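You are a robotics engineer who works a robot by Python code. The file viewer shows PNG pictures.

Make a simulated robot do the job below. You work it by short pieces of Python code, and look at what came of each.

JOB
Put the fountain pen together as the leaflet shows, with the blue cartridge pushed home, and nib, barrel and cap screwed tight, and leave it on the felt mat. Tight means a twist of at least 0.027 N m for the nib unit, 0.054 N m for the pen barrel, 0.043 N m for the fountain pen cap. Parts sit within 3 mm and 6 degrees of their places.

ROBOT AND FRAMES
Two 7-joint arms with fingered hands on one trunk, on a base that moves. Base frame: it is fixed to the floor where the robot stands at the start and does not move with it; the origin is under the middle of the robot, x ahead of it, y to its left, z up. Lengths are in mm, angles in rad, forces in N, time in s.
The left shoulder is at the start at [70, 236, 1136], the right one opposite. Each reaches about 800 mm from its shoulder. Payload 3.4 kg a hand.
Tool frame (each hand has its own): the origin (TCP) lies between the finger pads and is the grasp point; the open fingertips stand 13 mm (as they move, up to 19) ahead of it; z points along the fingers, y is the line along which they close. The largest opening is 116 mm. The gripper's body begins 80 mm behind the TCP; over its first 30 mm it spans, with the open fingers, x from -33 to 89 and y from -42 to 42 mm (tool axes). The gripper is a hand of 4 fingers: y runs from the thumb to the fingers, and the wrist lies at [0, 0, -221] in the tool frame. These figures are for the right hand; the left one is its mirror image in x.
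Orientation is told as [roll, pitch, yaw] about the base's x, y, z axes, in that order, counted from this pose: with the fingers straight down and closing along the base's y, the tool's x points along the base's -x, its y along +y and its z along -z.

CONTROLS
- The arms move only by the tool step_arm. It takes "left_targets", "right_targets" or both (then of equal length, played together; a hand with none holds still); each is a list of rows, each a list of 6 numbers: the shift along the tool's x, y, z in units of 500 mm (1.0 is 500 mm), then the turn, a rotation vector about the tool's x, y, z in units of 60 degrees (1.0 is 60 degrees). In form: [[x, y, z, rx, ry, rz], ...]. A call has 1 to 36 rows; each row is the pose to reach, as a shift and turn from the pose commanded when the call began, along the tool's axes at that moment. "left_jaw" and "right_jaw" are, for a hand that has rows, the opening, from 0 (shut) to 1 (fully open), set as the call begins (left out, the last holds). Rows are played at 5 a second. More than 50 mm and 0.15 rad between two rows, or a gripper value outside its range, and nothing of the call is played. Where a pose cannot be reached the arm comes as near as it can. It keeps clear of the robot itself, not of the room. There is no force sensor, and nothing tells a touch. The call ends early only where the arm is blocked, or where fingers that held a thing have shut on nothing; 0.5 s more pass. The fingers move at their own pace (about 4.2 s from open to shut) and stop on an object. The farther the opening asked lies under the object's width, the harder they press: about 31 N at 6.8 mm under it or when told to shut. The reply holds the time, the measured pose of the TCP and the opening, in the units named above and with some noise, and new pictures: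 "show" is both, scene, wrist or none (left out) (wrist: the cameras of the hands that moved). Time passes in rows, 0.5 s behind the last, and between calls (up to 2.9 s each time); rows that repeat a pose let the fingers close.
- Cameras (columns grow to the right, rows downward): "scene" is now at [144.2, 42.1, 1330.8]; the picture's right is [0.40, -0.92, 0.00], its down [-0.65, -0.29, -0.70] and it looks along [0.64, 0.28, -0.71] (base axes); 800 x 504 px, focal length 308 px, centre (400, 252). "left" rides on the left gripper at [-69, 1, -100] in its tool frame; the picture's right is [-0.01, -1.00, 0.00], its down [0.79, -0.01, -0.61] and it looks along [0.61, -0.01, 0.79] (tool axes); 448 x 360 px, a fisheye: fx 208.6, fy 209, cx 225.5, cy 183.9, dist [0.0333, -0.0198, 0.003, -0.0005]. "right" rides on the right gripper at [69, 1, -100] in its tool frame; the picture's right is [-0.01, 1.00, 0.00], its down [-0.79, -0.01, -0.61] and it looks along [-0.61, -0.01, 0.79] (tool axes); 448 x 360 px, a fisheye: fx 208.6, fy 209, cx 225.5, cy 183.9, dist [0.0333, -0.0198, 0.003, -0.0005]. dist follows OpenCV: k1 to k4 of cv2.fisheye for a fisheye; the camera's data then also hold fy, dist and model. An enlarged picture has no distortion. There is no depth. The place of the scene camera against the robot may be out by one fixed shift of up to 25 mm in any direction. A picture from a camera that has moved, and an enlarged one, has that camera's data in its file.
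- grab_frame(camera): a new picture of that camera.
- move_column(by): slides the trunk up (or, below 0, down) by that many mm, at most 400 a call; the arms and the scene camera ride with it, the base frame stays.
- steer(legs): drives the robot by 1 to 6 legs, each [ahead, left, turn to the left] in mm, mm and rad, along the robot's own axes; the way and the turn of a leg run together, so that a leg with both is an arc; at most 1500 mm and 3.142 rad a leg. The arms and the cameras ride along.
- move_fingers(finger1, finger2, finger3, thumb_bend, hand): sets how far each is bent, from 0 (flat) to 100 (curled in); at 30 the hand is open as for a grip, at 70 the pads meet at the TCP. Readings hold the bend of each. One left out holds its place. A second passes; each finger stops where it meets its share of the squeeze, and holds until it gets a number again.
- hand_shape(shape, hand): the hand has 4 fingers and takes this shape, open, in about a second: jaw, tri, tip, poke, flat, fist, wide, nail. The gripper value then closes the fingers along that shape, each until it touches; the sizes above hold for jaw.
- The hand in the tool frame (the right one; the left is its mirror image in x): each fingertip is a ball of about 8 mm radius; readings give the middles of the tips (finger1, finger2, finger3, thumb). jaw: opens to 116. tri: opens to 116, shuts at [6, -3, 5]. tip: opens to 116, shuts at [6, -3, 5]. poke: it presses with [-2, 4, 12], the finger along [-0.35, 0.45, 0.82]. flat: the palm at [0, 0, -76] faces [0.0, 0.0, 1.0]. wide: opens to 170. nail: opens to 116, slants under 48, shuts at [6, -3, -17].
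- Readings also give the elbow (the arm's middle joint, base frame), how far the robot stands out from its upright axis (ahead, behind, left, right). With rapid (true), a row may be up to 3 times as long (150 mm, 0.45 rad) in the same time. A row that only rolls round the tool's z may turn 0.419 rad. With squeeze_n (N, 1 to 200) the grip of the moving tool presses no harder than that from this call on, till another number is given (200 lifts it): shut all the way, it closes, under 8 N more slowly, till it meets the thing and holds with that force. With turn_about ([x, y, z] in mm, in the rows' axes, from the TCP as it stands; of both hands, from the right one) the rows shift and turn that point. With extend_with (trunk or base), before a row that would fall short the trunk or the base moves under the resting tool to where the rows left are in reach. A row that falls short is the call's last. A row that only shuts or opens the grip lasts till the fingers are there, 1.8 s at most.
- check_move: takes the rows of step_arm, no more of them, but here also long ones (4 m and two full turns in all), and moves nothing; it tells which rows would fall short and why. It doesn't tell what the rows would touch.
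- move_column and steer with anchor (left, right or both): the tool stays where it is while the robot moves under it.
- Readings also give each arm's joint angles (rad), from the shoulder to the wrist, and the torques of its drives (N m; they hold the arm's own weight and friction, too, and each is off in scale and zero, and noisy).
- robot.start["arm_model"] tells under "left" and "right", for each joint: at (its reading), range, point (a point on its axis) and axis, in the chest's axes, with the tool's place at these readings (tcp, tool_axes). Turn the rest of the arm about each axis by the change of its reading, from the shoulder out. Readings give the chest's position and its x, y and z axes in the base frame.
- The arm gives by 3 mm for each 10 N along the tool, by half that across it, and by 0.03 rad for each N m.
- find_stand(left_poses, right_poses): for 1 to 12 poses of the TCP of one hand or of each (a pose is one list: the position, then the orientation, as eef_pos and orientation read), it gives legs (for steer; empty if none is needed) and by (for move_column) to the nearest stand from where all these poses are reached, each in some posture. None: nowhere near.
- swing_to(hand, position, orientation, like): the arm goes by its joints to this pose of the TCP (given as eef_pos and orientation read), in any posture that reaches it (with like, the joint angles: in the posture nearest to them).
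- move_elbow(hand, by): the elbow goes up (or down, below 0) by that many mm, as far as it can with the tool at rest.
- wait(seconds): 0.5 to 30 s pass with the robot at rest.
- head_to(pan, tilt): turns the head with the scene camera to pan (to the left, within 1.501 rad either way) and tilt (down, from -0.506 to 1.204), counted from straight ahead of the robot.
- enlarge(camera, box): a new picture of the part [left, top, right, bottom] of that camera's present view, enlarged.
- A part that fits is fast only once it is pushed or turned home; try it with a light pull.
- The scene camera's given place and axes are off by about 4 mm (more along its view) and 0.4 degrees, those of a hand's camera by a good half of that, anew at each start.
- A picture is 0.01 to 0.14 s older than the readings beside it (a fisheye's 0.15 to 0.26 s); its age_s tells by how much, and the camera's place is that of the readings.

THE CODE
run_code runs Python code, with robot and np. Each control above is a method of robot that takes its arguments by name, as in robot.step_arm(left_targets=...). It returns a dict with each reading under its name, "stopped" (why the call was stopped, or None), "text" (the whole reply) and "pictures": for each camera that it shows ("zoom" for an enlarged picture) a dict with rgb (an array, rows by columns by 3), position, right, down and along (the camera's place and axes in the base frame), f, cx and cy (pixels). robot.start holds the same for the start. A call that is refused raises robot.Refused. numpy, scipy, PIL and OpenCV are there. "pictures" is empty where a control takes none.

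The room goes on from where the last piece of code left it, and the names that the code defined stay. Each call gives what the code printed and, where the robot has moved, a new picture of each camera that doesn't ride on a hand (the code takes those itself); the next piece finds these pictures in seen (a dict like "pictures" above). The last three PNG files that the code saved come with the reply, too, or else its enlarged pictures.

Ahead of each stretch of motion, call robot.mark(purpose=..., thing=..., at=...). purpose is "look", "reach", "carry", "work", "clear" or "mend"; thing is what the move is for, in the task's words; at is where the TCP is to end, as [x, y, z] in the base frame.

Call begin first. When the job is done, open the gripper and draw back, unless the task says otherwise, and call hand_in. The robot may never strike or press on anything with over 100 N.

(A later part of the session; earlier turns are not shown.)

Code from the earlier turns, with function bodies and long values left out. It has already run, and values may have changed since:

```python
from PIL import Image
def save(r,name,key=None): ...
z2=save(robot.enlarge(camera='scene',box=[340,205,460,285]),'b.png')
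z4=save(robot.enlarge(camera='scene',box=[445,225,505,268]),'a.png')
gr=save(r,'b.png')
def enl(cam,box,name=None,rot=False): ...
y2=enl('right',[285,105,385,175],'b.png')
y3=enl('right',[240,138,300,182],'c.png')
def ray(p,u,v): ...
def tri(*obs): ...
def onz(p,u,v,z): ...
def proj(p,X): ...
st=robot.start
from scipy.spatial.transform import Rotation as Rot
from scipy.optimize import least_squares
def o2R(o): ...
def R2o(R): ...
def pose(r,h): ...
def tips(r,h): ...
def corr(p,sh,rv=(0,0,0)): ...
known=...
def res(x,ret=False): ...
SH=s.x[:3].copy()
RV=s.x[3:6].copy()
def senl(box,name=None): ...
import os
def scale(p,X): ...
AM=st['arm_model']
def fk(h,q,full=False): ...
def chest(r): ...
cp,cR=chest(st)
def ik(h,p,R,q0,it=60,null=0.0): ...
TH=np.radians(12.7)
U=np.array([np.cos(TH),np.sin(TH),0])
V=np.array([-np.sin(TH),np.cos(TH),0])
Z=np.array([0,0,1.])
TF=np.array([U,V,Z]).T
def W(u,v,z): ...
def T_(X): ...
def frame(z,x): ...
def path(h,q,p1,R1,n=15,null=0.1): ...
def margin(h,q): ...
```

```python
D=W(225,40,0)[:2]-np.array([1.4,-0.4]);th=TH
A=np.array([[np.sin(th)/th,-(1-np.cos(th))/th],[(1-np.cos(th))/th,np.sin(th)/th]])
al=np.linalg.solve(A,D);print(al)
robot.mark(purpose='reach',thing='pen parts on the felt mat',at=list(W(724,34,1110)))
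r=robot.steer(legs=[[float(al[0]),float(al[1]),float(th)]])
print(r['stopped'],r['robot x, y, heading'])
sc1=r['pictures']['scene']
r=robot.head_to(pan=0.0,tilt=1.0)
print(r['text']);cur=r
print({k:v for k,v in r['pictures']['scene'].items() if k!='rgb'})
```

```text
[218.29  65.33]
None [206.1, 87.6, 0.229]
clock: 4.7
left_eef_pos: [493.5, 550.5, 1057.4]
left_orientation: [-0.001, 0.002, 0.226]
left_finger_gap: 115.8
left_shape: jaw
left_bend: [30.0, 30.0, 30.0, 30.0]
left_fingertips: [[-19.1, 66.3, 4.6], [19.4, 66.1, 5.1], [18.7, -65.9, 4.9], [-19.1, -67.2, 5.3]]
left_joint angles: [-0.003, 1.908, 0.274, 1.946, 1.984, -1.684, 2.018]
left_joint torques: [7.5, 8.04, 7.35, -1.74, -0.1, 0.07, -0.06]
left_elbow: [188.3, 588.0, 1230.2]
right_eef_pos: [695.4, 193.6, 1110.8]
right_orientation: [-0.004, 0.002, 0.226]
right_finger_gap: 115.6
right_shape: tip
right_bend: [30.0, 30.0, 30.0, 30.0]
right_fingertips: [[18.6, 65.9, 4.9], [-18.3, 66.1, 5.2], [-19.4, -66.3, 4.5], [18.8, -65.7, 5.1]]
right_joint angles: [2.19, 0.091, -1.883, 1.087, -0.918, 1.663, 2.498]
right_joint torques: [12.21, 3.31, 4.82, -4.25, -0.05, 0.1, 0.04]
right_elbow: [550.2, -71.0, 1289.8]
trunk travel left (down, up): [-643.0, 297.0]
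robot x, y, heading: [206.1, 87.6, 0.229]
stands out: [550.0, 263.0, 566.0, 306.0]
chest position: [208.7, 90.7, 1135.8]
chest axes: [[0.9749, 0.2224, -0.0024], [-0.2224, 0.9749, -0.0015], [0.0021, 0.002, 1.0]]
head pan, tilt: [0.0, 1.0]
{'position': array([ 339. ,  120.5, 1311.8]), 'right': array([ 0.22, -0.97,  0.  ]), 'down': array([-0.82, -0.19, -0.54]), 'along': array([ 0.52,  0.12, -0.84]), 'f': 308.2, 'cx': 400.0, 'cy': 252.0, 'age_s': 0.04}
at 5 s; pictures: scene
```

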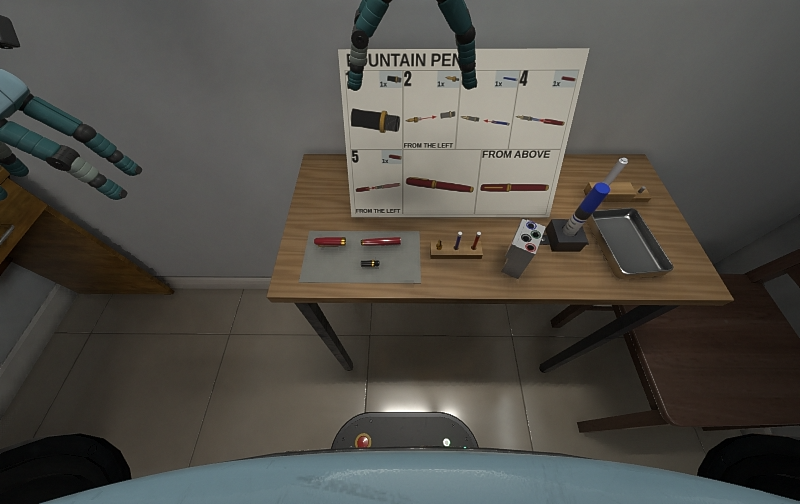

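```python
e0=enl('scene',[400,65,590,160],'a.png')
e1=enl('scene',[295,215,425,295],'b.png')
e2=enl('scene',[422,222,490,266],'c.png')
```

```text
at 5 s; pictures: a.png, b.png, c.png
```

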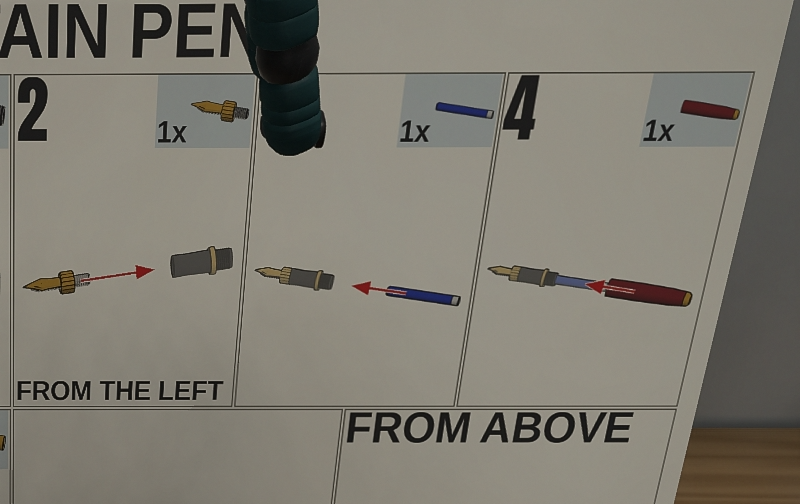

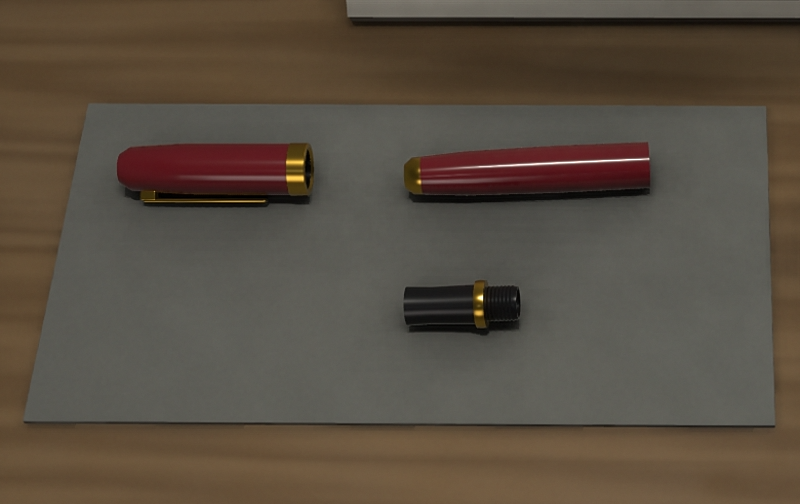

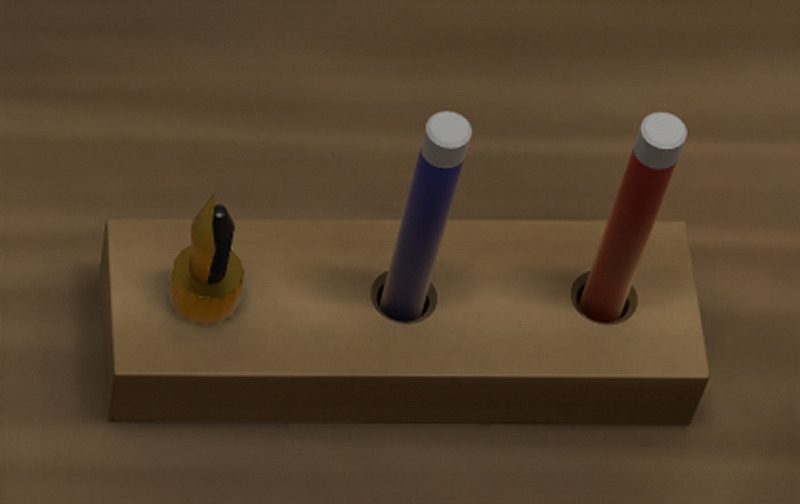

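```python
gr1=save(robot.grab_frame(camera='right'),'a.png')
e3=enl('scene',[335,20,495,100],'b.png')
e4=enl('scene',[0,120,150,210],'c.png')
```

```text
at 5 s; pictures: a.png, b.png, c.png
```

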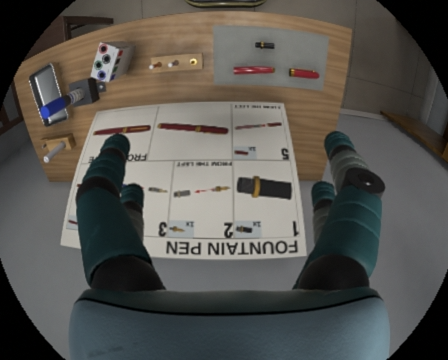

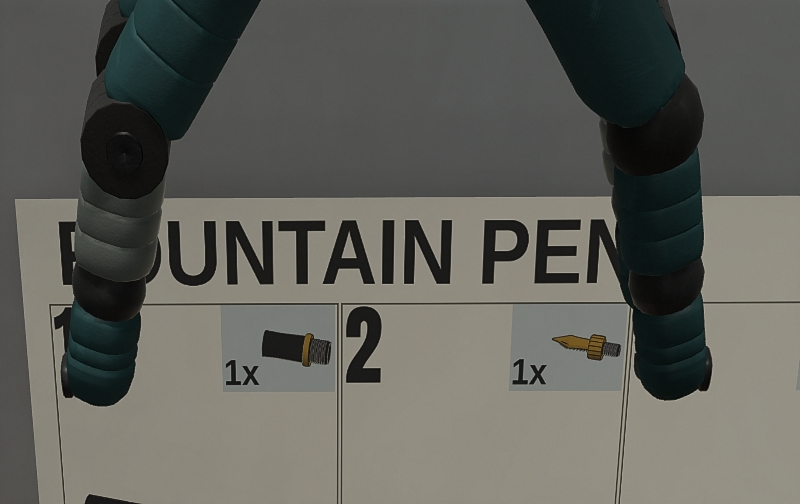

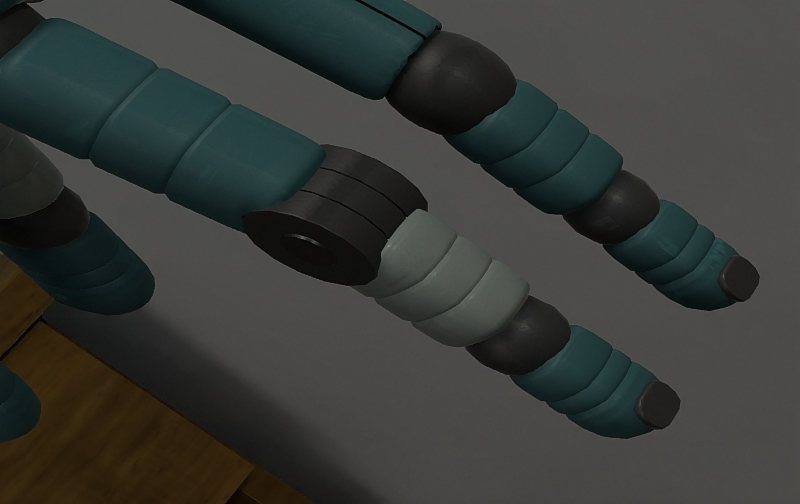

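```python
f1=enl('right',[210,20,332,92],'a.png')
f2=enl('right',[146,48,206,78],'b.png')
f3=enl('right',[228,36,284,80],'c.png')
f4=enl('right',[280,55,326,88],'d.png')
for n in 'abc': os.utime(n+'.png')
```

```text
at 5 s; pictures: b.png, c.png, d.png
```

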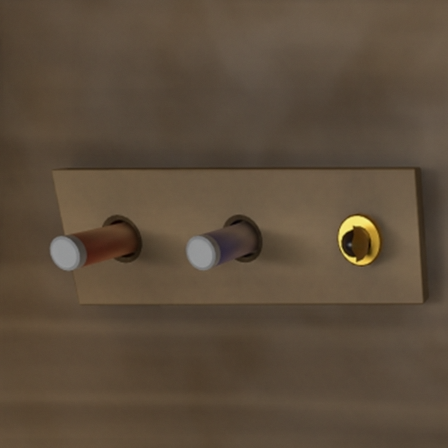

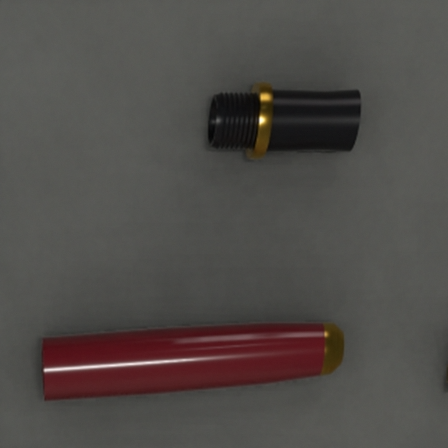

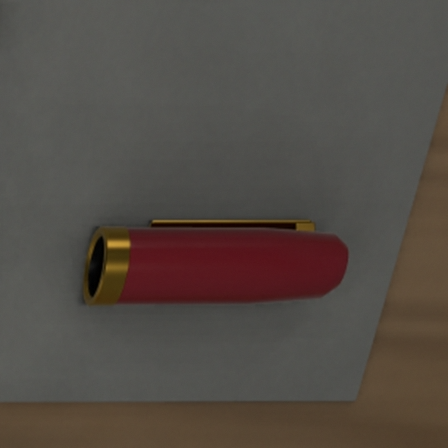

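```python
Image.fromarray(f1['rgb']).resize((896,896),Image.BICUBIC).save('a.png')
for t in tips(cur,'right'): print(proj(corr(e3,SH,RV),t))
for t in tips(cur,'left'): print(proj(corr(e4,SH,RV),t))
rs=[robot.grab_frame(camera='right') for i in range(5)]
for r in rs: print(r.get('right_eef_pos'),r.get('right_orientation'),r['pictures']['right']['position'],r.get('right_joint torques'))
print(rs[0].keys())
```

```text
[100.84 356.37]
[111.94 275.81]
[655.84 265.07]
[672.24 352.25]
[ 95.22 254.28]
[-26.57 385.  ]
[613.01 378.62]
[706.88 253.51]
None None [ 627.9  179.8 1210.5] None
None None [ 627.9  179.8 1210.5] None
None None [ 627.9  179.8 1210.5] None
None None [ 627.9  179.8 1210.5] None
None None [ 627.9  179.8 1210.5] None
dict_keys(['stopped', 'text', 'taken', 'pictures'])
at 5 s; pictures: a.png
```

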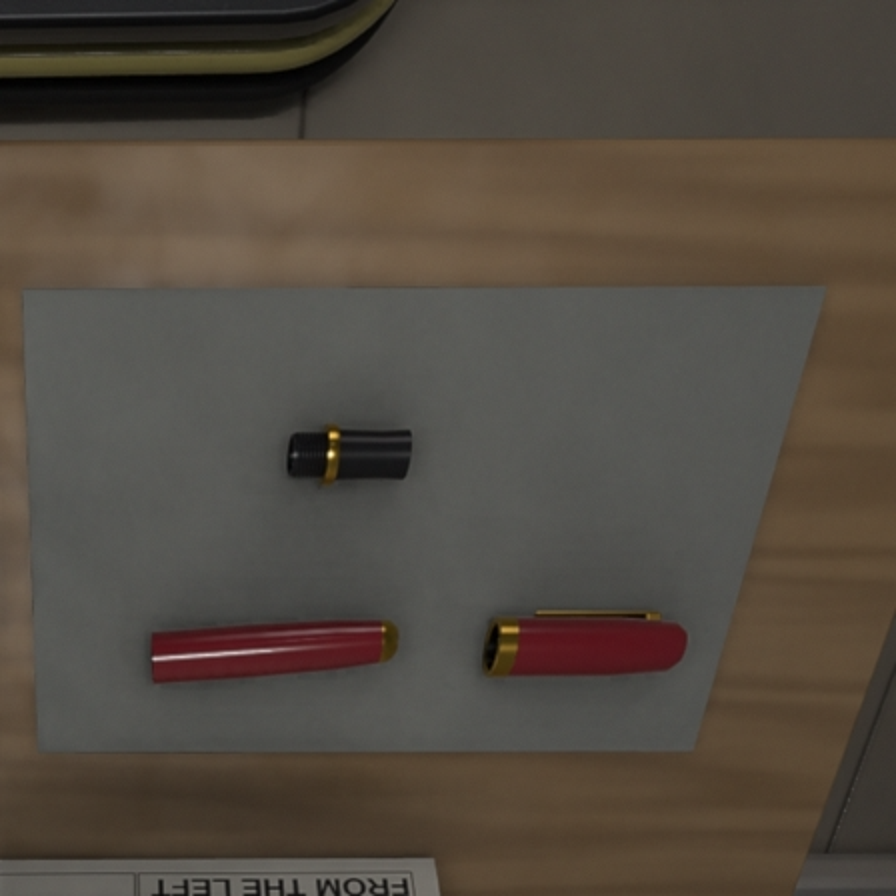

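```python
def camcorr(p,c,extra=None):
    q=dict(p);C=np.array([p['right'],p['down'],p['along']]).T
    uu,_,vv=np.linalg.svd(C);C=uu@vv
    pos=np.array(p['position'],float)+C@c[:3]
    if extra is not None: pos=pos+extra
    C=C@Rot.from_rotvec(c[3:6]).as_matrix()
    q['position']=pos;q['right'],q['down'],q['along']=C.T
    return q
def odo(X,o,vec=False):
    Rr=Rot.from_rotvec([0,0,o[2]]).as_matrix()
    return Rr@X if vec else Rr@X+np.array([o[0],o[1],0])
OBS={ # name: list of (cam,stand,pic,u,v)
'm1':[('s',0,z2,61,333),('r',0,y2,404,122),('s',1,e1,24,421),('r',1,f1,412.5,143)],
'm2':[('s',0,z2,664,421),('r',0,y2,39,200),('s',1,e1,775,426),('r',1,f1,11.5,145)],
'm3':[('s',0,z2,696,201),('r',0,y2,42,343),('s',1,e1,766,107),('r',1,f1,19,375.5)],
'm4':[('s',0,z2,152,129),('s',1,e1,88,103),('r',1,f1,346.5,375)],
'blue':[('s',0,z4,443,123),('r',0,y3,238,303),('s',1,e2,449,129),('r',1,f2,201,252)],
'red':[('s',0,z4,623,146),('r',0,y3,125,324),('s',1,e2,663,131),('r',1,f2,65,253)],
'nibtip':[('s',0,z4,246,168),('r',0,y3,342,250),('s',1,e2,213,194)],
'collar':[('s',0,z4,237,249),('r',0,y3,321,212),('s',1,e2,208,269),('r',1,f2,359,240)],
'bluehole':[('s',0,z4,402,299),('r',0,y3,210,222),('s',1,e2,404,296),('r',1,f2,242,238)],
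'r1':[('s',0,z4,148,320),('r',0,y3,362,149),('s',1,e2,114,374),('r',1,f2,415,168)],
'r2':[('s',0,z4,654,388),('r',0,y3,53,209),('s',1,e2,708,377),('r',1,f2,52,170)],
'r3':[('s',0,z4,653,279),('r',0,y3,67,290),('s',1,e2,685,222),('r',1,f2,80,304)],
'r4':[('s',0,z4,161,213),('r',0,y3,367,231),('s',1,e2,108,220),('r',1,f2,423,302)],
'rb':[('s',0,z4,140,373),('r',0,y3,352,127),('s',1,e2,108,421)],
'secF':[('s',1,e1,404,306),('r',1,f3,357,120.5)],
'secR':[('s',1,e1,518,303),('r',1,f3,214,122)],
'barO':[('s',1,e1,649.5,165),('r',1,f3,44,369)],
'barE':[('s',1,e1,404,176),('r',1,f3,342,348)],
'capO':[('s',1,e1,308,169),('r',1,f4,96,265)],
'capE':[('s',1,e1,120,168),('r',1,f4,340,264)],
}
tl1=tips(cur,'left');tr1=tips(cur,'right')
KN=[('s',0,p,X,uv,1.2) for p,X,uv in known]+[('s',1,e3,tr1[0],(100,368),1.),('s',1,e3,tr1[3],(669,363),1.),('s',1,e4,tl1[2],(620,393),2),('s',1,e4,tl1[3],(710,268),2),('s',1,e4,tl1[0],(105,272),2)]
def cc(x,cam,stand,p):
    if cam=='s':
        q=camcorr(p,x[3:9],Rot.from_rotvec([0,0,0.226*stand]).as_matrix()@x[:3])
    elif cam=='r': q=camcorr(p,x[9:15])
    else: q=camcorr(p,x[18:24])
    if stand==0:
        q['position']=odo(q['position'],x[15:18])
        for k in('right','down','along'): q[k]=odo(q[k],x[15:18],True)
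    return q
def res2(x,ret=False):
    out=[];P={}
    for cam,sn,p,X,uv,sg in KN:
        o,d=ray(cc(x,cam,sn,p),*uv);X=odo(X,x[15:18]) if sn==0 else X
        out+=list(np.cross(X-o,d)/sg)
    for k,l in OBS.items():
        ob=[(cc(x,c,sn,p),u,v) for c,sn,p,u,v in l];X,e=tri(*ob);P[k]=(X,e)
        for o_ in ob:
            o,d=ray(*o_);out+=list(np.cross(X-o,d)/0.5)
    for grp in (['m1','m2','m3','m4'],['r1','r2','r3','r4','bluehole'],['blue','red']):
        zz=np.array([P[k][0][2] for k in grp]);out+=list((zz-zz.mean())/0.5)
    out+=list(x[:3]/13)+list(x[3:6]/3)+list(x[6:9]/.005)+list(x[9:12]/1.5)+list(x[12:15]/.003)+list(x[15:18]/[5,5,.01])+list(x[18:21]/1.5)+list(x[21:24]/.003)
    return P if ret else np.array(out)
XS=np.array([1,1,1]+[1,1,1,.001,.001,.001]*2+[1,1,.001]+[1,1,1,.001,.001,.001])
s2=least_squares(res2,np.zeros(24),x_scale=XS,loss='soft_l1');CX=s2.x
print(CX/XS,s2.cost)
P=res2(CX,True)
for k in P: print(k,T_(P[k][0]),P[k][1])
```

```text
[ -5.99  -2.25 -13.02  -4.64   1.82  -3.36  -2.28 -10.07   2.9   -0.9   -0.09  -0.45   1.11  -1.13   2.54   0.45  -1.74  -0.11   0.     0.     0.     0.
   0.     0.  ] 13.421174150299997
m1 [610.53 242.18 779.97] [0.03, 0.22, 0.18, 0.17]
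m2 [609.05  12.12 780.44] [0.44, 0.35, 0.36, 0.35]
m3 [728.78  11.48 780.99] [0.07, 0.34, 0.17, 0.21]
m4 [730.5  241.69 780.96] [0.24, 0.29, 0.05]
blue [678.3  -58.68 843.84] [0.16, 0.11, 0.15, 0.11]
red [678.2  -92.8  843.67] [0.14, 0.14, 0.06, 0.09]
nibtip [679.67 -23.33 824.26] [0.13, 0.21, 0.13]
collar [678.75 -24.64 802.69] [0.08, 0.28, 0.29, 0.16]
bluehole [678.58 -58.86 795.03] [0.11, 0.1, 0.12, 0.14]
r1 [663.08  -8.77 794.73] [0.04, 0.38, 0.24, 0.21]
r2 [ 662.3  -108.36  795.21] [0.21, 0.34, 0.12, 0.26]
r3 [ 694.2  -108.88  794.75] [0.07, 0.1, 0.12, 0.1]
r4 [694.34  -8.96 795.  ] [0.11, 0.29, 0.06, 0.17]
rb [663.29  -8.69 779.18] [0.26, 0.28, 0.02]
secF [647.64 127.54 786.21] [0.04, 0.04]
secR [647.63  91.76 788.15] [0.21, 0.21]
barO [699.98  50.83 788.15] [0.22, 0.22]
barE [695.8  130.87 787.91] [0.01, 0.01]
capO [697.55 162.26 789.43] [0.01, 0.01]
capE [697.82 223.87 789.62] [0.03, 0.03]
at 5 s; pictures: none, as the robot has not moved
```

```python
PT={k:T_(P[k][0]) for k in P}
def tpose(r,h):
    p,R=pose(r,h);return TF.T@p,TF.T@R
CMD={h:tpose(cur,h) for h in('left','right')}
LOG=[]
def interp(a,b,t):
    rv=Rot.from_matrix(b[1]@a[1].T).as_rotvec()
    return a[0]+t*(np.array(b[0])-a[0]),Rot.from_rotvec(t*rv).as_matrix()@a[1]
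def seg(a,b,n=None,mm=35,rad=0.12,ease=True):
    b=(np.array(b[0],float),b[1])
    if n is None:
        k=1.3 if ease else 1
        n=int(max(1,np.ceil(k*max(np.linalg.norm(b[0]-a[0])/mm,Rot.from_matrix(b[1]@a[1].T).magnitude()/rad))))
    ts=np.linspace(0,1,n+1)[1:]
    if ease: ts=0.45*ts+0.55*(3*ts**2-2*ts**3)
    return [interp(a,b,t) for t in ts]
def rows(h,ps):
    p0,R0_=CMD[h]
    return [[float(v) for v in np.r_[R0_.T@(p-p0)/500,Rot.from_matrix(R0_.T@R).as_rotvec()/np.radians(60)]] for p,R in ps]
def report(r,hs):
    print('t',r['clock'],'stopped',r['stopped'])
    for h in hs:
        p,R=tpose(r,h)
        print(h,'pos',p,'err',p-CMD[h][0],'rot err deg',np.degrees(Rot.from_matrix(R@CMD[h][1].T).as_rotvec()),'gap',r[h+'_finger_gap'],r[h+'_shape'],r[h+'_bend'])
        print('  tips',r[h+'_fingertips']);print('  q',r[h+'_joint angles'],'tq',r[h+'_joint torques'],'elbow',T_(r[h+'_elbow']))
def play(left=None,right=None,check=False,**kw):
    global cur
    a={}
    if left and right:
        n=max(len(left),len(right));left=left+[left[-1]]*(n-len(left));right=right+[right[-1]]*(n-len(right))
    if left: a['left_targets']=rows('left',left)
    if right: a['right_targets']=rows('right',right)
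    if check:
        r=robot.check_move(**a);print(r['text']);return r
    r=robot.step_arm(**a,**kw);cur=r;LOG.append(r)
    hs=[h for h,ps in(('left',left),('right',right)) if ps]
    for h,ps in(('left',left),('right',right)):
        if ps: CMD[h]=ps[-1]
    report(r,hs)
    if r['stopped']:
        print(r['text'])
        for h in hs: CMD[h]=tpose(r,h)
    return r
def mark(purpose,thing,p): robot.mark(purpose=purpose,thing=thing,at=[float(v) for v in W(*p)])
RN=frame([0,0,-1],[0,-1,0])
tgt=(np.array([678.7,-24.7+6,880]),RN)
ps=seg(CMD['right'],tgt)
play(right=ps,check=True)
mark('reach','nib unit',tgt[0])
r=play(right=ps,right_jaw=26/116)
g=save(robot.grab_frame(camera='right'),'a.png')
```

```text
every row is in reach
right fingertips at the last pose, as now bent (base frame): [[604.0, 98.0, 875.0], [596.0, 135.0, 875.0], [725.0, 163.0, 875.0], [733.0, 126.0, 875.0]]
t 9.4 stopped None
right pos [674.75 -17.98 880.5 ] err [-3.95  0.72  0.5 ] rot err deg [-0.23 -0.11 -0.31] gap 25.5 tip [61.0, 61.0, 61.0, 61.0]
  tips [[19.6, 20.6, 5.4], [-18.7, 20.9, 5.1], [-18.9, -20.8, 5.1], [19.4, -21.5, 4.9]]
  q [1.84, 0.417, -1.983, 1.717, -1.365, 1.244, 1.223] tq [12.33, 1.84, 6.25, -2.55, -0.07, 0.1, 0.01] elbow [ 543.67 -277.62 1196.6 ]
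at 9 s; pictures: scene, a.png
```

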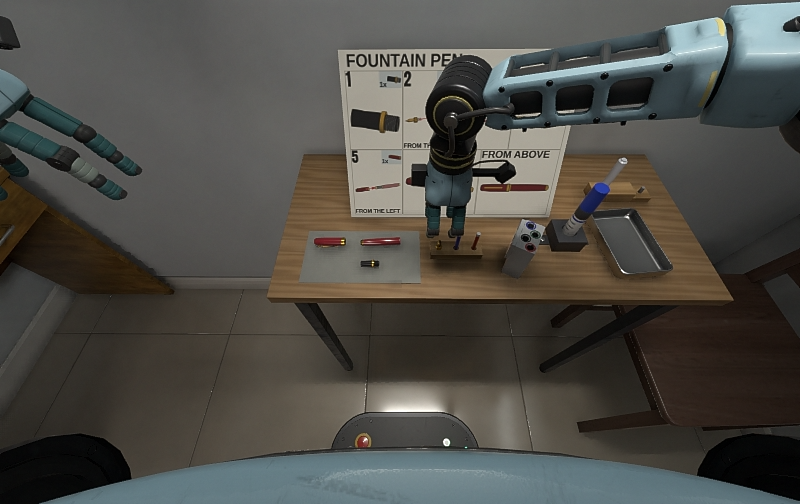

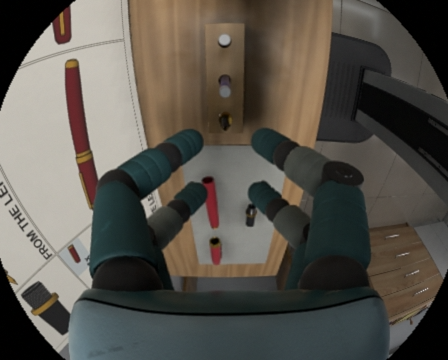

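```python
def view(cam,box,name=None,k=2,gain=1.0):
    p=enl(cam,box)
    if cam=='scene': k=1
    q=dict(p);im=Image.fromarray(p['rgb'])
    if k!=1:
        im=im.resize((im.width*k,im.height*k),Image.BICUBIC);q['f']=p['f']*k;q['cx']=p['cx']*k;q['cy']=p['cy']*k
    q['rgb']=np.array(im);q['cam']=cam[0]
    if name: Image.fromarray((255*(q['rgb']/255.)**(1/gain)).astype(np.uint8)).save(name)
    return q
def C(p): return cc(CX,p['cam'],1,p)
g1=view('right',[165,15,285,140],'a.png')
g2=view('right',[160,100,292,230],'b.png',gain=1.3)
g3=view('scene',[410,195,500,262],'c.png',gain=1.3)
for k in ('r1','r2','r3','r4','collar','blue','red','bluehole','nibtip'): print(k,proj(C(g1),P[k][0]))
for t in tips(cur,'right'): print(proj(C(g2),t),8/scale(C(g2),t),proj(C(g3),t))
```

```text
r1 [523.03 852.08]
r2 [548.14 122.64]
r3 [302.43 123.28]
r4 [355.86 854.14]
collar [436.58 784.22]
blue [428.69 624.95]
red [419.8  262.85]
bluehole [432.89 553.24]
nibtip [429.05 840.67]
[689.6  303.85] 90.20506362699902 [375.66 294.91]
[655.64 637.99] 75.22553026490208 [205.76 295.01]
[264.12 642.68] 75.00032546395991 [197.85 150.66]
[214.99 313.2 ] 90.1887210936739 [360.95 147.83]
at 9 s; pictures: a.png, b.png, c.png
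```

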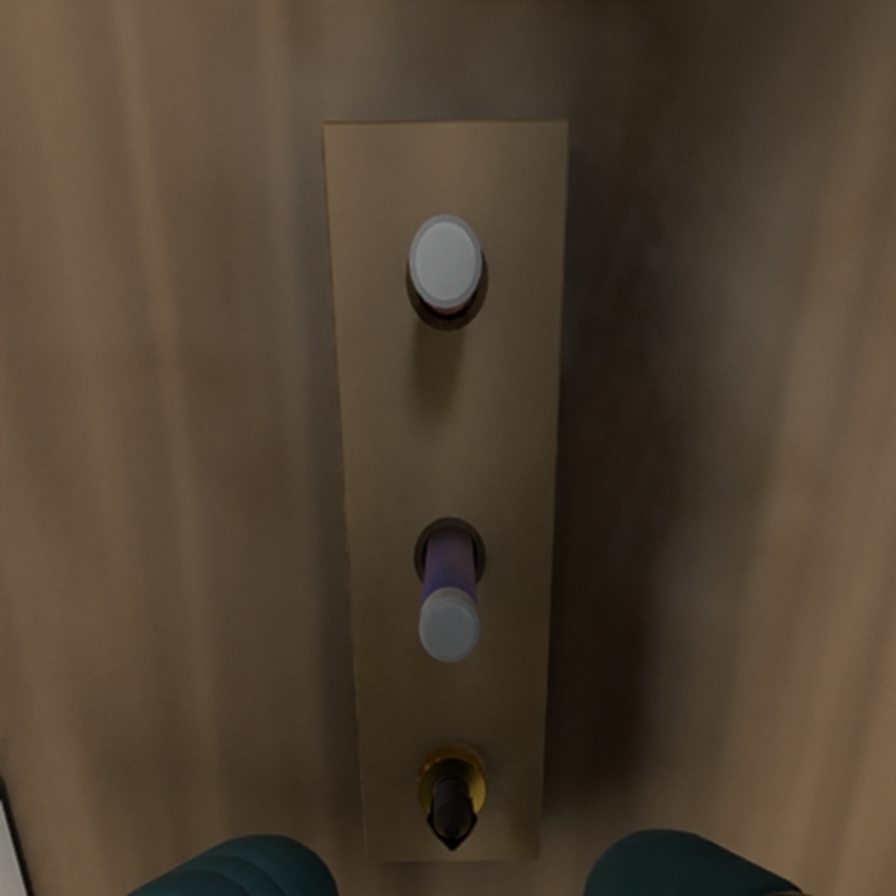

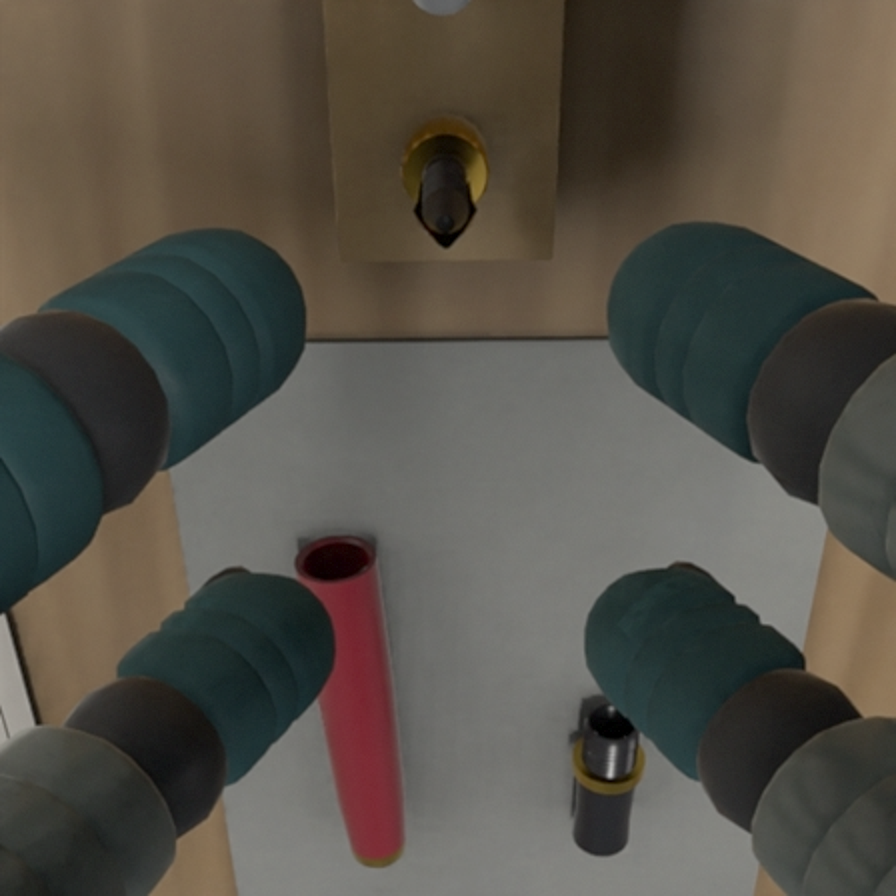

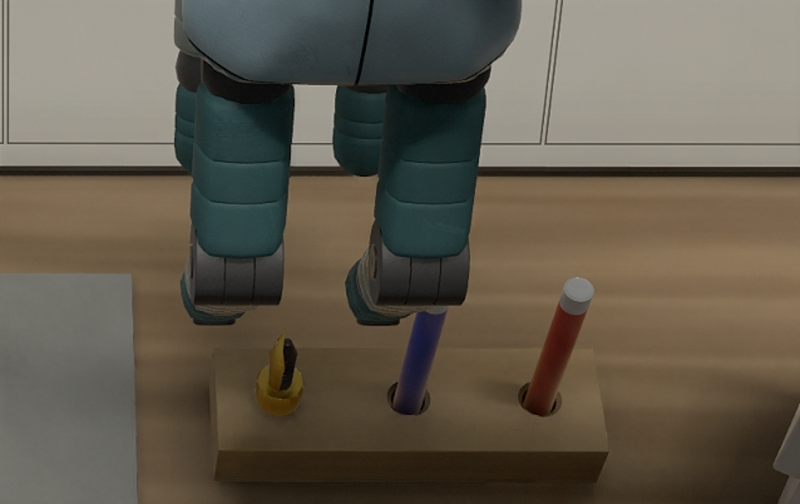

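```python
p,R=pose(cur,'right')
print('cam in tool',R.T@(g1['position']-p),(R.T@np.array([g1['right'],g1['down'],g1['along']]).T).round(4).tolist())
p,R=pose(st,'right')
print('cam in tool',R.T@(gr['position']-p),(R.T@np.array([gr['right'],gr['down'],gr['along']]).T).round(4).tolist())
for k,uv in dict(r1=(540,860),r2=(569,120),r3=(324,123),r4=(366,862),collar=(452,787),blue=(449,628),red=(446,264),bluehole=(450,557),nibtip=(451,851)).items(): OBS[k].append(('r',1,g1)+uv)
OBS['barO'].append(('r',1,g2,336,559));OBS['secR'].append(('r',1,g2,612,722))
tr2=tips(cur,'right')
KH=[('r',g2,tr2[0],(699,312)),('r',g2,tr2[1],(660,645)),('r',g2,tr2[2],(260,648)),('r',g2,tr2[3],(215,319))]
def shotkey(p): return tuple(np.round(p['position'],1))
def bundle():
    global CX,P,PT,SHOT
    keys=sorted({(c,shotkey(p)) for l in OBS.values() for c,sn,p,u,v in l if c!='s'})
    def cs(x,c,sn,p):
        q=cc(x,c,sn,p)
        if c!='s':
            i=24+6*keys.index((c,shotkey(p)));q=camcorr(q,x[i:i+6])
        return q
    def rs(x,ret=False):
        out=[];P={};cache={}
        def G(c,sn,p):
            if id(p) not in cache: cache[id(p)]=cs(x,c,sn,p)
            return cache[id(p)]
        for cam,sn,p,X,uv,sg in KN:
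            o,d=ray(G(cam,sn,p),*uv);X=odo(X,x[15:18]) if sn==0 else X
            out+=list(np.cross(X-o,d)/sg)
        for cam,p,X,uv in KH:
            o,d=ray(cc(x,cam,1,p),*uv);out+=list(np.cross(X-o,d)/0.4)
        for k,l in OBS.items():
            ob=[(G(c,sn,p),u,v) for c,sn,p,u,v in l];X,e=tri(*ob);P[k]=(X,e)
            for o_ in ob:
                o,d=ray(*o_);out+=list(np.cross(X-o,d)/(0.15+np.linalg.norm(X-o)/3000))
        for grp in (['m1','m2','m3','m4'],['r1','r2','r3','r4','bluehole'],['blue','red']):
            zz=np.array([P[k][0][2] for k in grp]);out+=list((zz-zz.mean())/0.5)
        out+=list(x[:3]/13)+list(x[3:6]/3)+list(x[6:9]/.006)+list(x[9:12]/1.7)+list(x[12:15]/.0035)+list(x[15:18]/[5,5,.01])+list(x[18:21]/1.7)+list(x[21:24]/.0035)
        out+=list(x[24:]/np.tile([.8,.8,.8,.0025,.0025,.0025],len(keys)))
        return P if ret else np.array(out)
    xs=np.r_[XS,np.tile([1,1,1,.001,.001,.001],len(keys))]
    s=least_squares(rs,np.r_[CX[:24],np.zeros(6*len(keys))],x_scale=xs,loss='soft_l1',max_nfev=15)
    CX=s.x[:24];print((s.x/xs)[:24],s.cost);print((s.x/xs)[24:].reshape(-1,6))
    P=rs(s.x,True);PT={k:T_(P[k][0]) for k in P}
    for k in P: print(k,PT[k],P[k][1])
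bundle()
def intool(h,X,r=None):
    p,R=pose(r or cur,h);return R.T@(X-p)
for z in (802,803,804): print(z,intool('right',onz(C(g1),452,787,z)),T_(onz(C(g1),452,787,z)))
```

```text
cam in tool [  69.91    0.32 -101.02] [[-0.0084, -0.7944, -0.6073], [1.0, -0.0061, -0.006], [0.001, -0.6074, 0.7944]]
cam in tool [  67.6    2.  -100.3] [[-0.0086, -0.7951, -0.6065], [1.0, -0.0059, -0.0065], [0.0016, -0.6065, 0.7951]]
[ -6.11  -0.26 -12.6   -3.32   2.31  -3.29  -2.73  -8.59   2.77  -1.34  -0.47   0.17   3.2    0.32   1.84   0.32  -1.42   0.11   0.    -0.    -0.    -0.
   0.    -0.  ] 26.073247738703124
[[-0.25  0.25 -0.46 -1.09 -0.09  0.13]
 [-0.3   0.12 -0.89  2.06  0.03  0.75]
 [-0.25  0.09  0.76  0.08 -0.65  0.41]]
m1 [608.49 240.98 782.29] [0.06, 0.21, 0.13, 0.15]
m2 [607.19  12.03 782.65] [0.39, 0.24, 0.33, 0.28]
m3 [726.2   11.41 783.34] [0.09, 0.34, 0.2, 0.18]
m4 [727.76 240.38 783.39] [0.24, 0.3, 0.07]
blue [676.41 -58.48 845.47] [0.12, 0.08, 0.15, 0.15, 0.15]
red [676.2  -92.36 845.49] [0.11, 0.13, 0.05, 0.08, 0.11]
nibtip [676.89 -23.2  827.01] [0.2, 0.31, 0.11, 0.15]
collar [676.72 -24.64 804.5 ] [0.2, 0.27, 0.37, 0.11, 0.39]
bluehole [676.45 -58.61 797.15] [0.1, 0.1, 0.08, 0.09, 0.03]
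r1 [660.84  -8.73 797.1 ] [0.1, 0.51, 0.24, 0.1, 0.16]
r2 [ 660.38 -107.93  797.17] [0.23, 0.36, 0.09, 0.13, 0.15]
r3 [ 691.84 -108.31  797.08] [0.05, 0.11, 0.05, 0.12, 0.15]
r4 [692.34  -8.88 796.93] [0.09, 0.4, 0.13, 0.2, 0.49]
rb [661.25  -8.68 781.31] [0.23, 0.26, 0.03]
secF [645.46 126.89 788.62] [0.0, 0.0]
secR [645.36  91.26 790.79] [0.17, 0.22, 0.11]
barO [697.53  50.57 790.61] [0.23, 0.22, 0.02]
barE [693.36 130.17 790.34] [0.03, 0.03]
capO [695.08 161.39 791.86] [0.02, 0.02]
capE [695.3  222.65 792.11] [0.05, 0.05]
802 [ 6.17 -1.44 78.53] [676.31 -24.48 802.  ]
803 [ 6.53 -1.43 77.53] [676.31 -24.83 803.  ]
804 [ 6.88 -1.43 76.53] [676.3  -25.18 804.  ]
at 9 s; pictures: none, as the robot has not moved
```

```python
CAMT={'right':np.array([68.8,1.1,-100.4]),'left':np.array([-69,1,-100.])}
def meas(h,r=None):
    r=r or cur
    p,R=tpose(r,h)
    g=robot.grab_frame(camera=h)['pictures'][h]
    p2=T_(g['position'])-R@CAMT[h]
    return (p+p2)/2,R,p2-p
def sync(h,gain=0.6,rg=0.4):
    p,R,d=meas(h)
    CMD[h]=(CMD[h][0]+gain*(p-CMD[h][0]),interp(CMD[h],(p,R),rg)[1])
    print('sync',h,'cam-eef',d,'CMD',CMD[h][0])
sync('right',0.9,0.5)
PA=np.array([19.,0,5])
tgt=(np.array([676.5,-24.6,815])-RN@PA,RN)
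mid=(tgt[0]+[0,0,35],RN)
ps=seg(CMD['right'],mid,n=2,ease=False)+seg(mid,tgt,n=4)
mark('reach','nib unit',tgt[0])
r=play(right=ps,right_jaw=19/116)
print(meas('right'))
g1=view('right',[180,85,272,180],'a.png',gain=1.3)
g3=view('scene',[410,215,490,272],'c.png',gain=1.3)
for k in ('r1','r4','collar','nibtip'): print(k,proj(C(g1),P[k][0]))
for t in tips(cur,'right'): print(proj(C(g1),t),8/scale(C(g1),t),proj(C(g3),t))
```

```text
sync right cam-eef [ 0.77 -1.11  0.63] CMD [675.5  -18.55 880.73]
t 10.9 stopped None
right pos [676.85  -5.03 819.4 ] err [ 0.35  0.57 -0.6 ] rot err deg [ 0.23 -0.06  0.26] gap 19.9 tip [64.0, 63.0, 63.0, 63.0]
  tips [[18.9, 16.7, 4.5], [-19.6, 17.9, 5.0], [-19.9, -17.5, 5.4], [19.2, -16.8, 3.9]]
  q [1.716, 0.339, -2.035, 1.634, -1.45, 1.145, 1.236] tq [11.69, 1.12, 5.9, -2.2, -0.19, 0.02, 0.1] elbow [ 554.64 -261.23 1161.1 ]
(array([677.06,  -4.66, 818.74]), array([[ 0., -1.,  0.],
       [-1., -0.,  0.],
       [-0., -0., -1.]]), array([ 0.42,  0.73, -1.32]))
r1 [675.74 640.07]
r4 [257.56 640.07]
collar [465.61 482.13]
nibtip [466.18 667.23]
[731.57 557.9 ] 128.43377851215567 [310.4 310.1]
[ 703.73 1024.99] 106.03334167523346 [128.79 316.47]
[ 235.81 1029.26] 105.42819725266524 [121.92 181.2 ]
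[192.86 564.19] 128.88966914918893 [301.46 179.48]
at 11 s; pictures: scene, a.png, c.png
```

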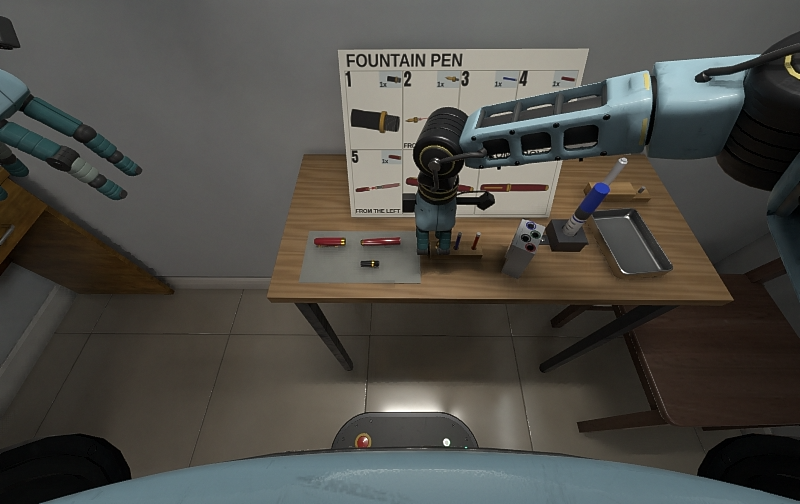

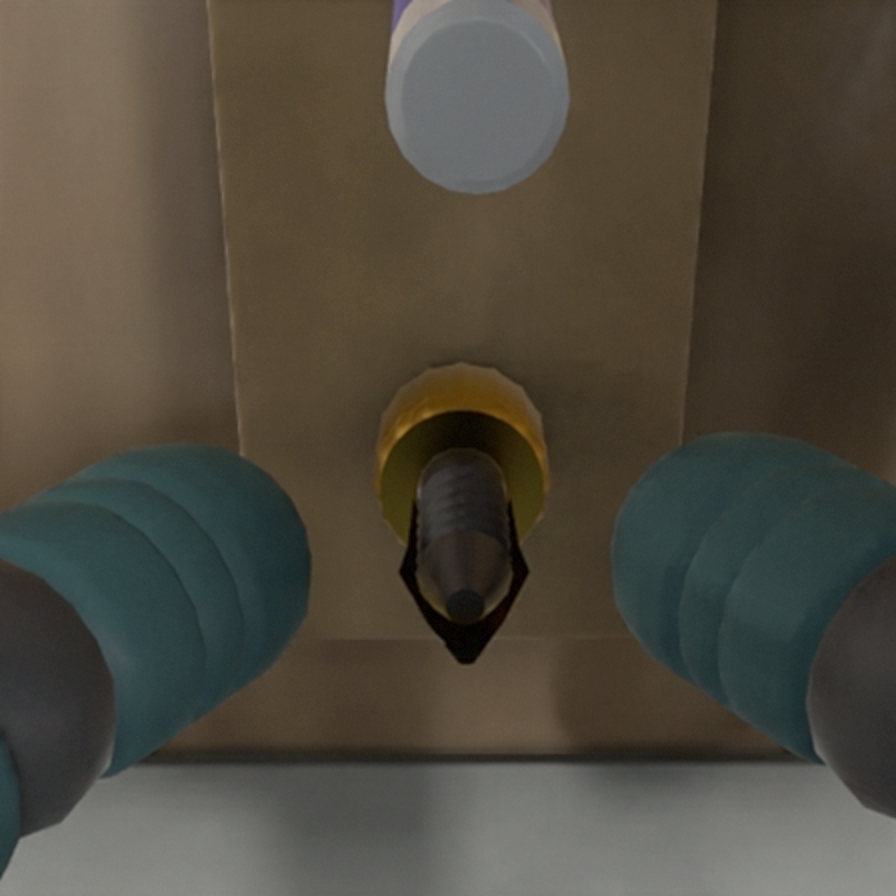

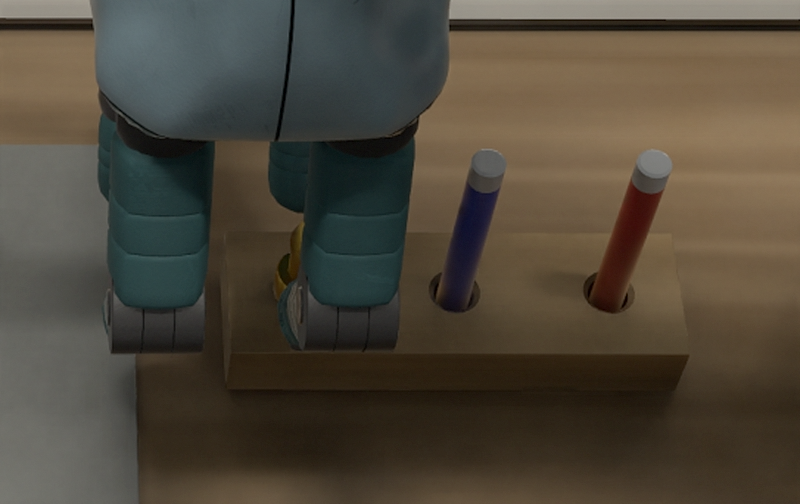

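```python
def toolcam(h,p):
    # the picture's camera in the tool frame (free of reading noise)
    q=dict(p);pp,R=pose(cur,h)
    q['position']=CAMT[h].copy()
    for k in('right','down','along'): q[k]=R.T@np.array(p[k])
    return camcorr(q,CX[9:15] if h=='right' else CX[18:24])
tc=toolcam('right',g1)
for z in (21,22,23,24,25):
    a=onz(tc,208,0,z);b=onz(tc,716,0,z);c=onz(tc,242,450,z);d=onz(tc,683,450,z)
    print(z,np.linalg.norm(a-b).round(2),np.linalg.norm(c-d).round(2),'end edge',onz(tc,460,637,z),'collar bottom edge',onz(tc,462,363,z),'collar top edge',onz(tc,463,410,z-8),'dia',np.linalg.norm(onz(tc,377,480,z-8)-onz(tc,550,480,z-8)).round(2))
print(onz(tc,182,570,5),onz(tc,742,559,5))
```

```text
21 30.83 31.0 end edge [ 4.88  0.24 21.  ] collar bottom edge [25.76  0.53 21.  ] collar top edge [25.54  0.52 13.  ] dia 11.48
22 31.09 31.25 end edge [ 4.35  0.24 22.  ] collar bottom edge [25.4   0.53 22.  ] collar top edge [25.16  0.53 14.  ] dia 11.58
23 31.34 31.51 end edge [ 3.82  0.25 23.  ] collar bottom edge [25.04  0.54 23.  ] collar top edge [24.77  0.53 15.  ] dia 11.68
24 31.6 31.76 end edge [ 3.29  0.25 24.  ] collar bottom edge [24.69  0.54 24.  ] collar top edge [24.39  0.54 16.  ] dia 11.78
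25 31.85 32.02 end edge [ 2.76  0.25 25.  ] collar bottom edge [24.33  0.55 25.  ] collar top edge [24.    0.55 17.  ] dia 11.88
[ 18.37 -17.49   5.  ] [18.67 18.1   5.  ]
at 11 s; pictures: none, as the robot has not moved
```

```python
def shift(h,d,n=None,**kw): return seg(CMD[h],(CMD[h][0]+np.array(d,float),CMD[h][1]),n=n,**kw)
ps=shift('right',[0,0.2,-12.3],n=3)
mark('reach','nib unit',ps[-1][0])
r=play(right=ps)
g0=view('right',[180,85,272,180],'a.png',gain=1.3)
r=play(right=[CMD['right']],right_jaw=0,squeeze_n=16)
g1=view('right',[180,85,272,180],'b.png',gain=1.3)
save(robot.grab_frame(camera='right'),'c.png');
```

```text
t 12.0 stopped None
right pos [676.42  -5.13 807.8 ] err [-0.08  0.27  0.1 ] rot err deg [ 0.34 -0.11  0.26] gap 20.1 tip [64.0, 63.0, 63.0, 63.0]
  tips [[18.8, 16.9, 3.9], [-19.6, 17.9, 5.0], [-19.9, -17.5, 5.4], [20.0, -17.8, 3.5]]
  q [1.691, 0.33, -2.046, 1.616, -1.466, 1.126, 1.236] tq [10.47, 1.82, 4.29, -2.41, -0.21, 0.25, 0.01] elbow [ 560.38 -258.93 1158.6 ]
t 13.4 stopped None
right pos [676.77  -5.42 807.7 ] err [ 0.27 -0.02  0.  ] rot err deg [ 0.23 -0.11  0.26] gap 11.4 tip [65.0, 72.0, 72.0, 64.0]
  tips [[19.6, 15.1, 3.7], [-18.8, 6.3, 3.8], [-19.2, -4.8, 3.2], [19.1, -14.6, 3.8]]
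  q [1.693, 0.328, -2.046, 1.616, -1.468, 1.127, 1.237] tq [10.28, 1.34, 4.68, -1.81, -0.02, -0.07, 0.0] elbow [ 560.38 -258.93 1158.6 ]
at 13 s; pictures: scene, a.png, b.png, c.png
```

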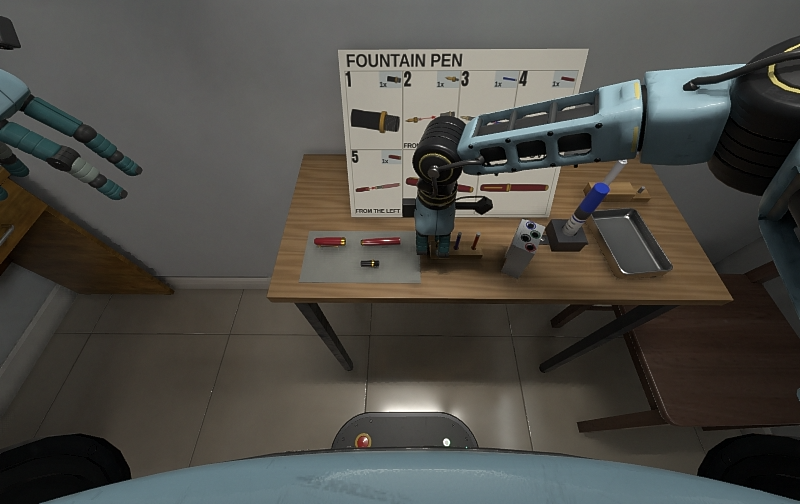

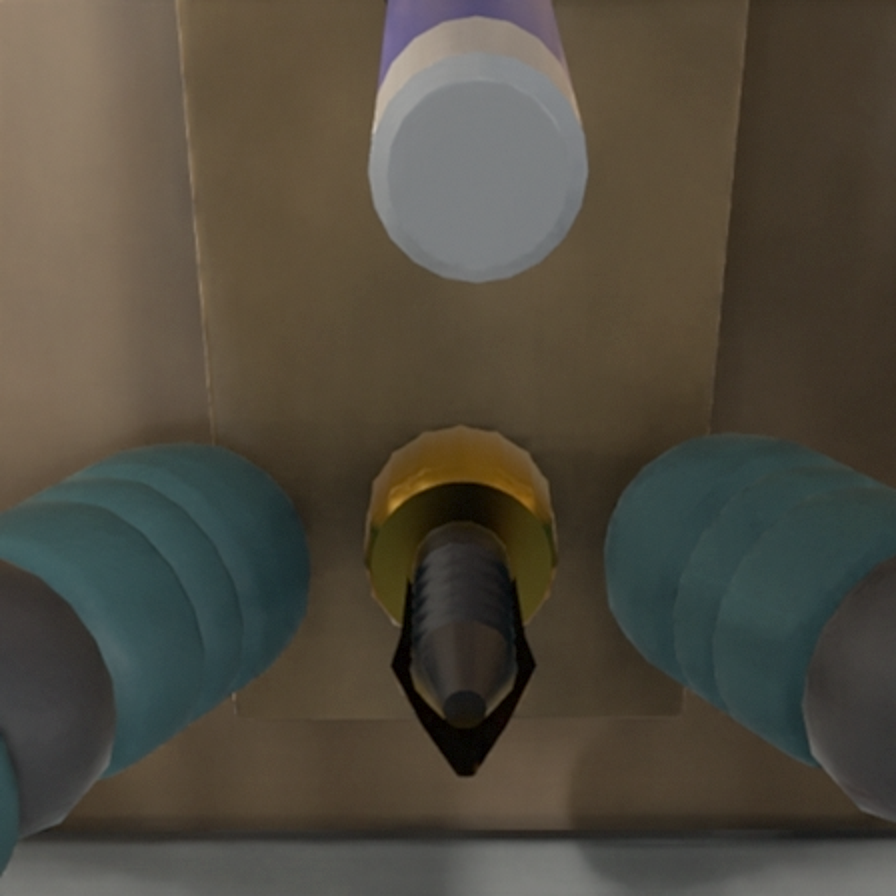

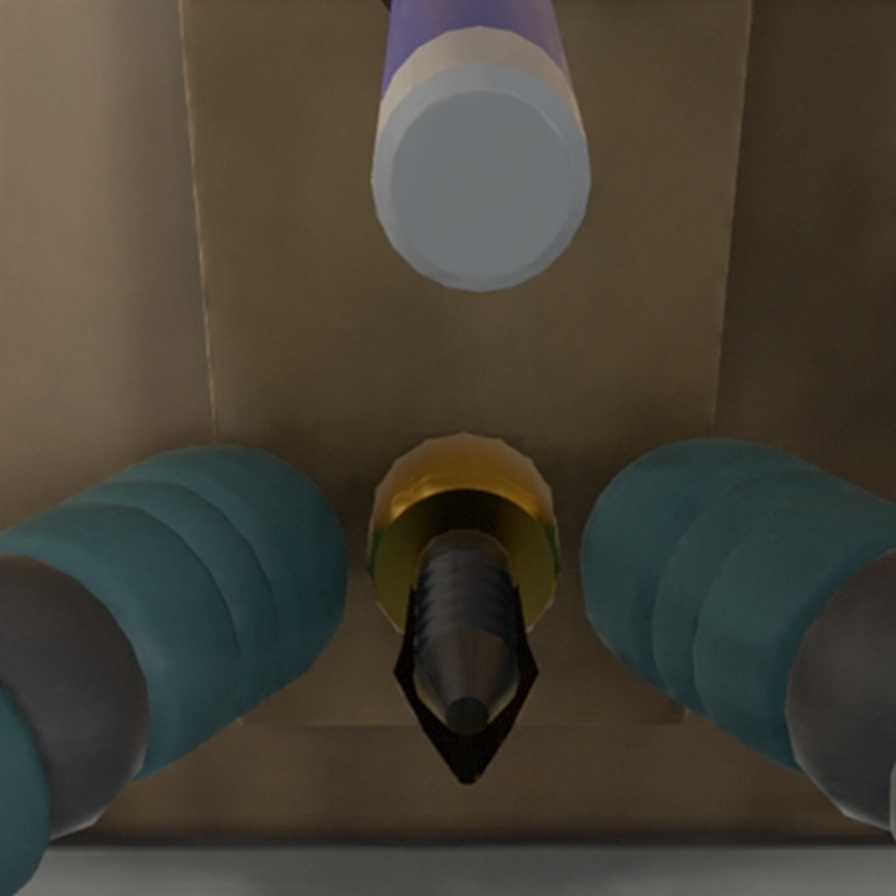

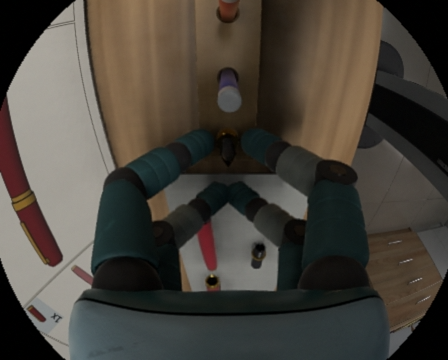

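```python
s0=view('scene',[420,228,490,268],'c.png',gain=1.4)
ps=shift('right',[0,0,1.5],n=1)
mark('carry','nib unit',ps[-1][0])
r=play(right=ps)
g2=view('right',[180,85,272,180],'a.png',gain=1.3)
s1=view('scene',[420,228,490,268],'b.png',gain=1.4)
```

```text
t 13.8 stopped None
right pos [676.86  -5.44 807.8 ] err [ 0.36 -0.04 -1.4 ] rot err deg [ 0.17 -0.06  0.09] gap 11.3 tip [65.0, 72.0, 72.0, 64.0]
  tips [[19.6, 15.1, 3.7], [-18.8, 6.3, 3.8], [-19.2, -4.8, 3.2], [19.1, -14.6, 3.8]]
  q [1.693, 0.328, -2.046, 1.616, -1.466, 1.127, 1.237] tq [11.72, 1.58, 5.93, -1.1, 0.08, -0.05, -0.04] elbow [ 560.38 -258.93 1158.6 ]
at 14 s; pictures: scene, c.png, a.png, b.png
```

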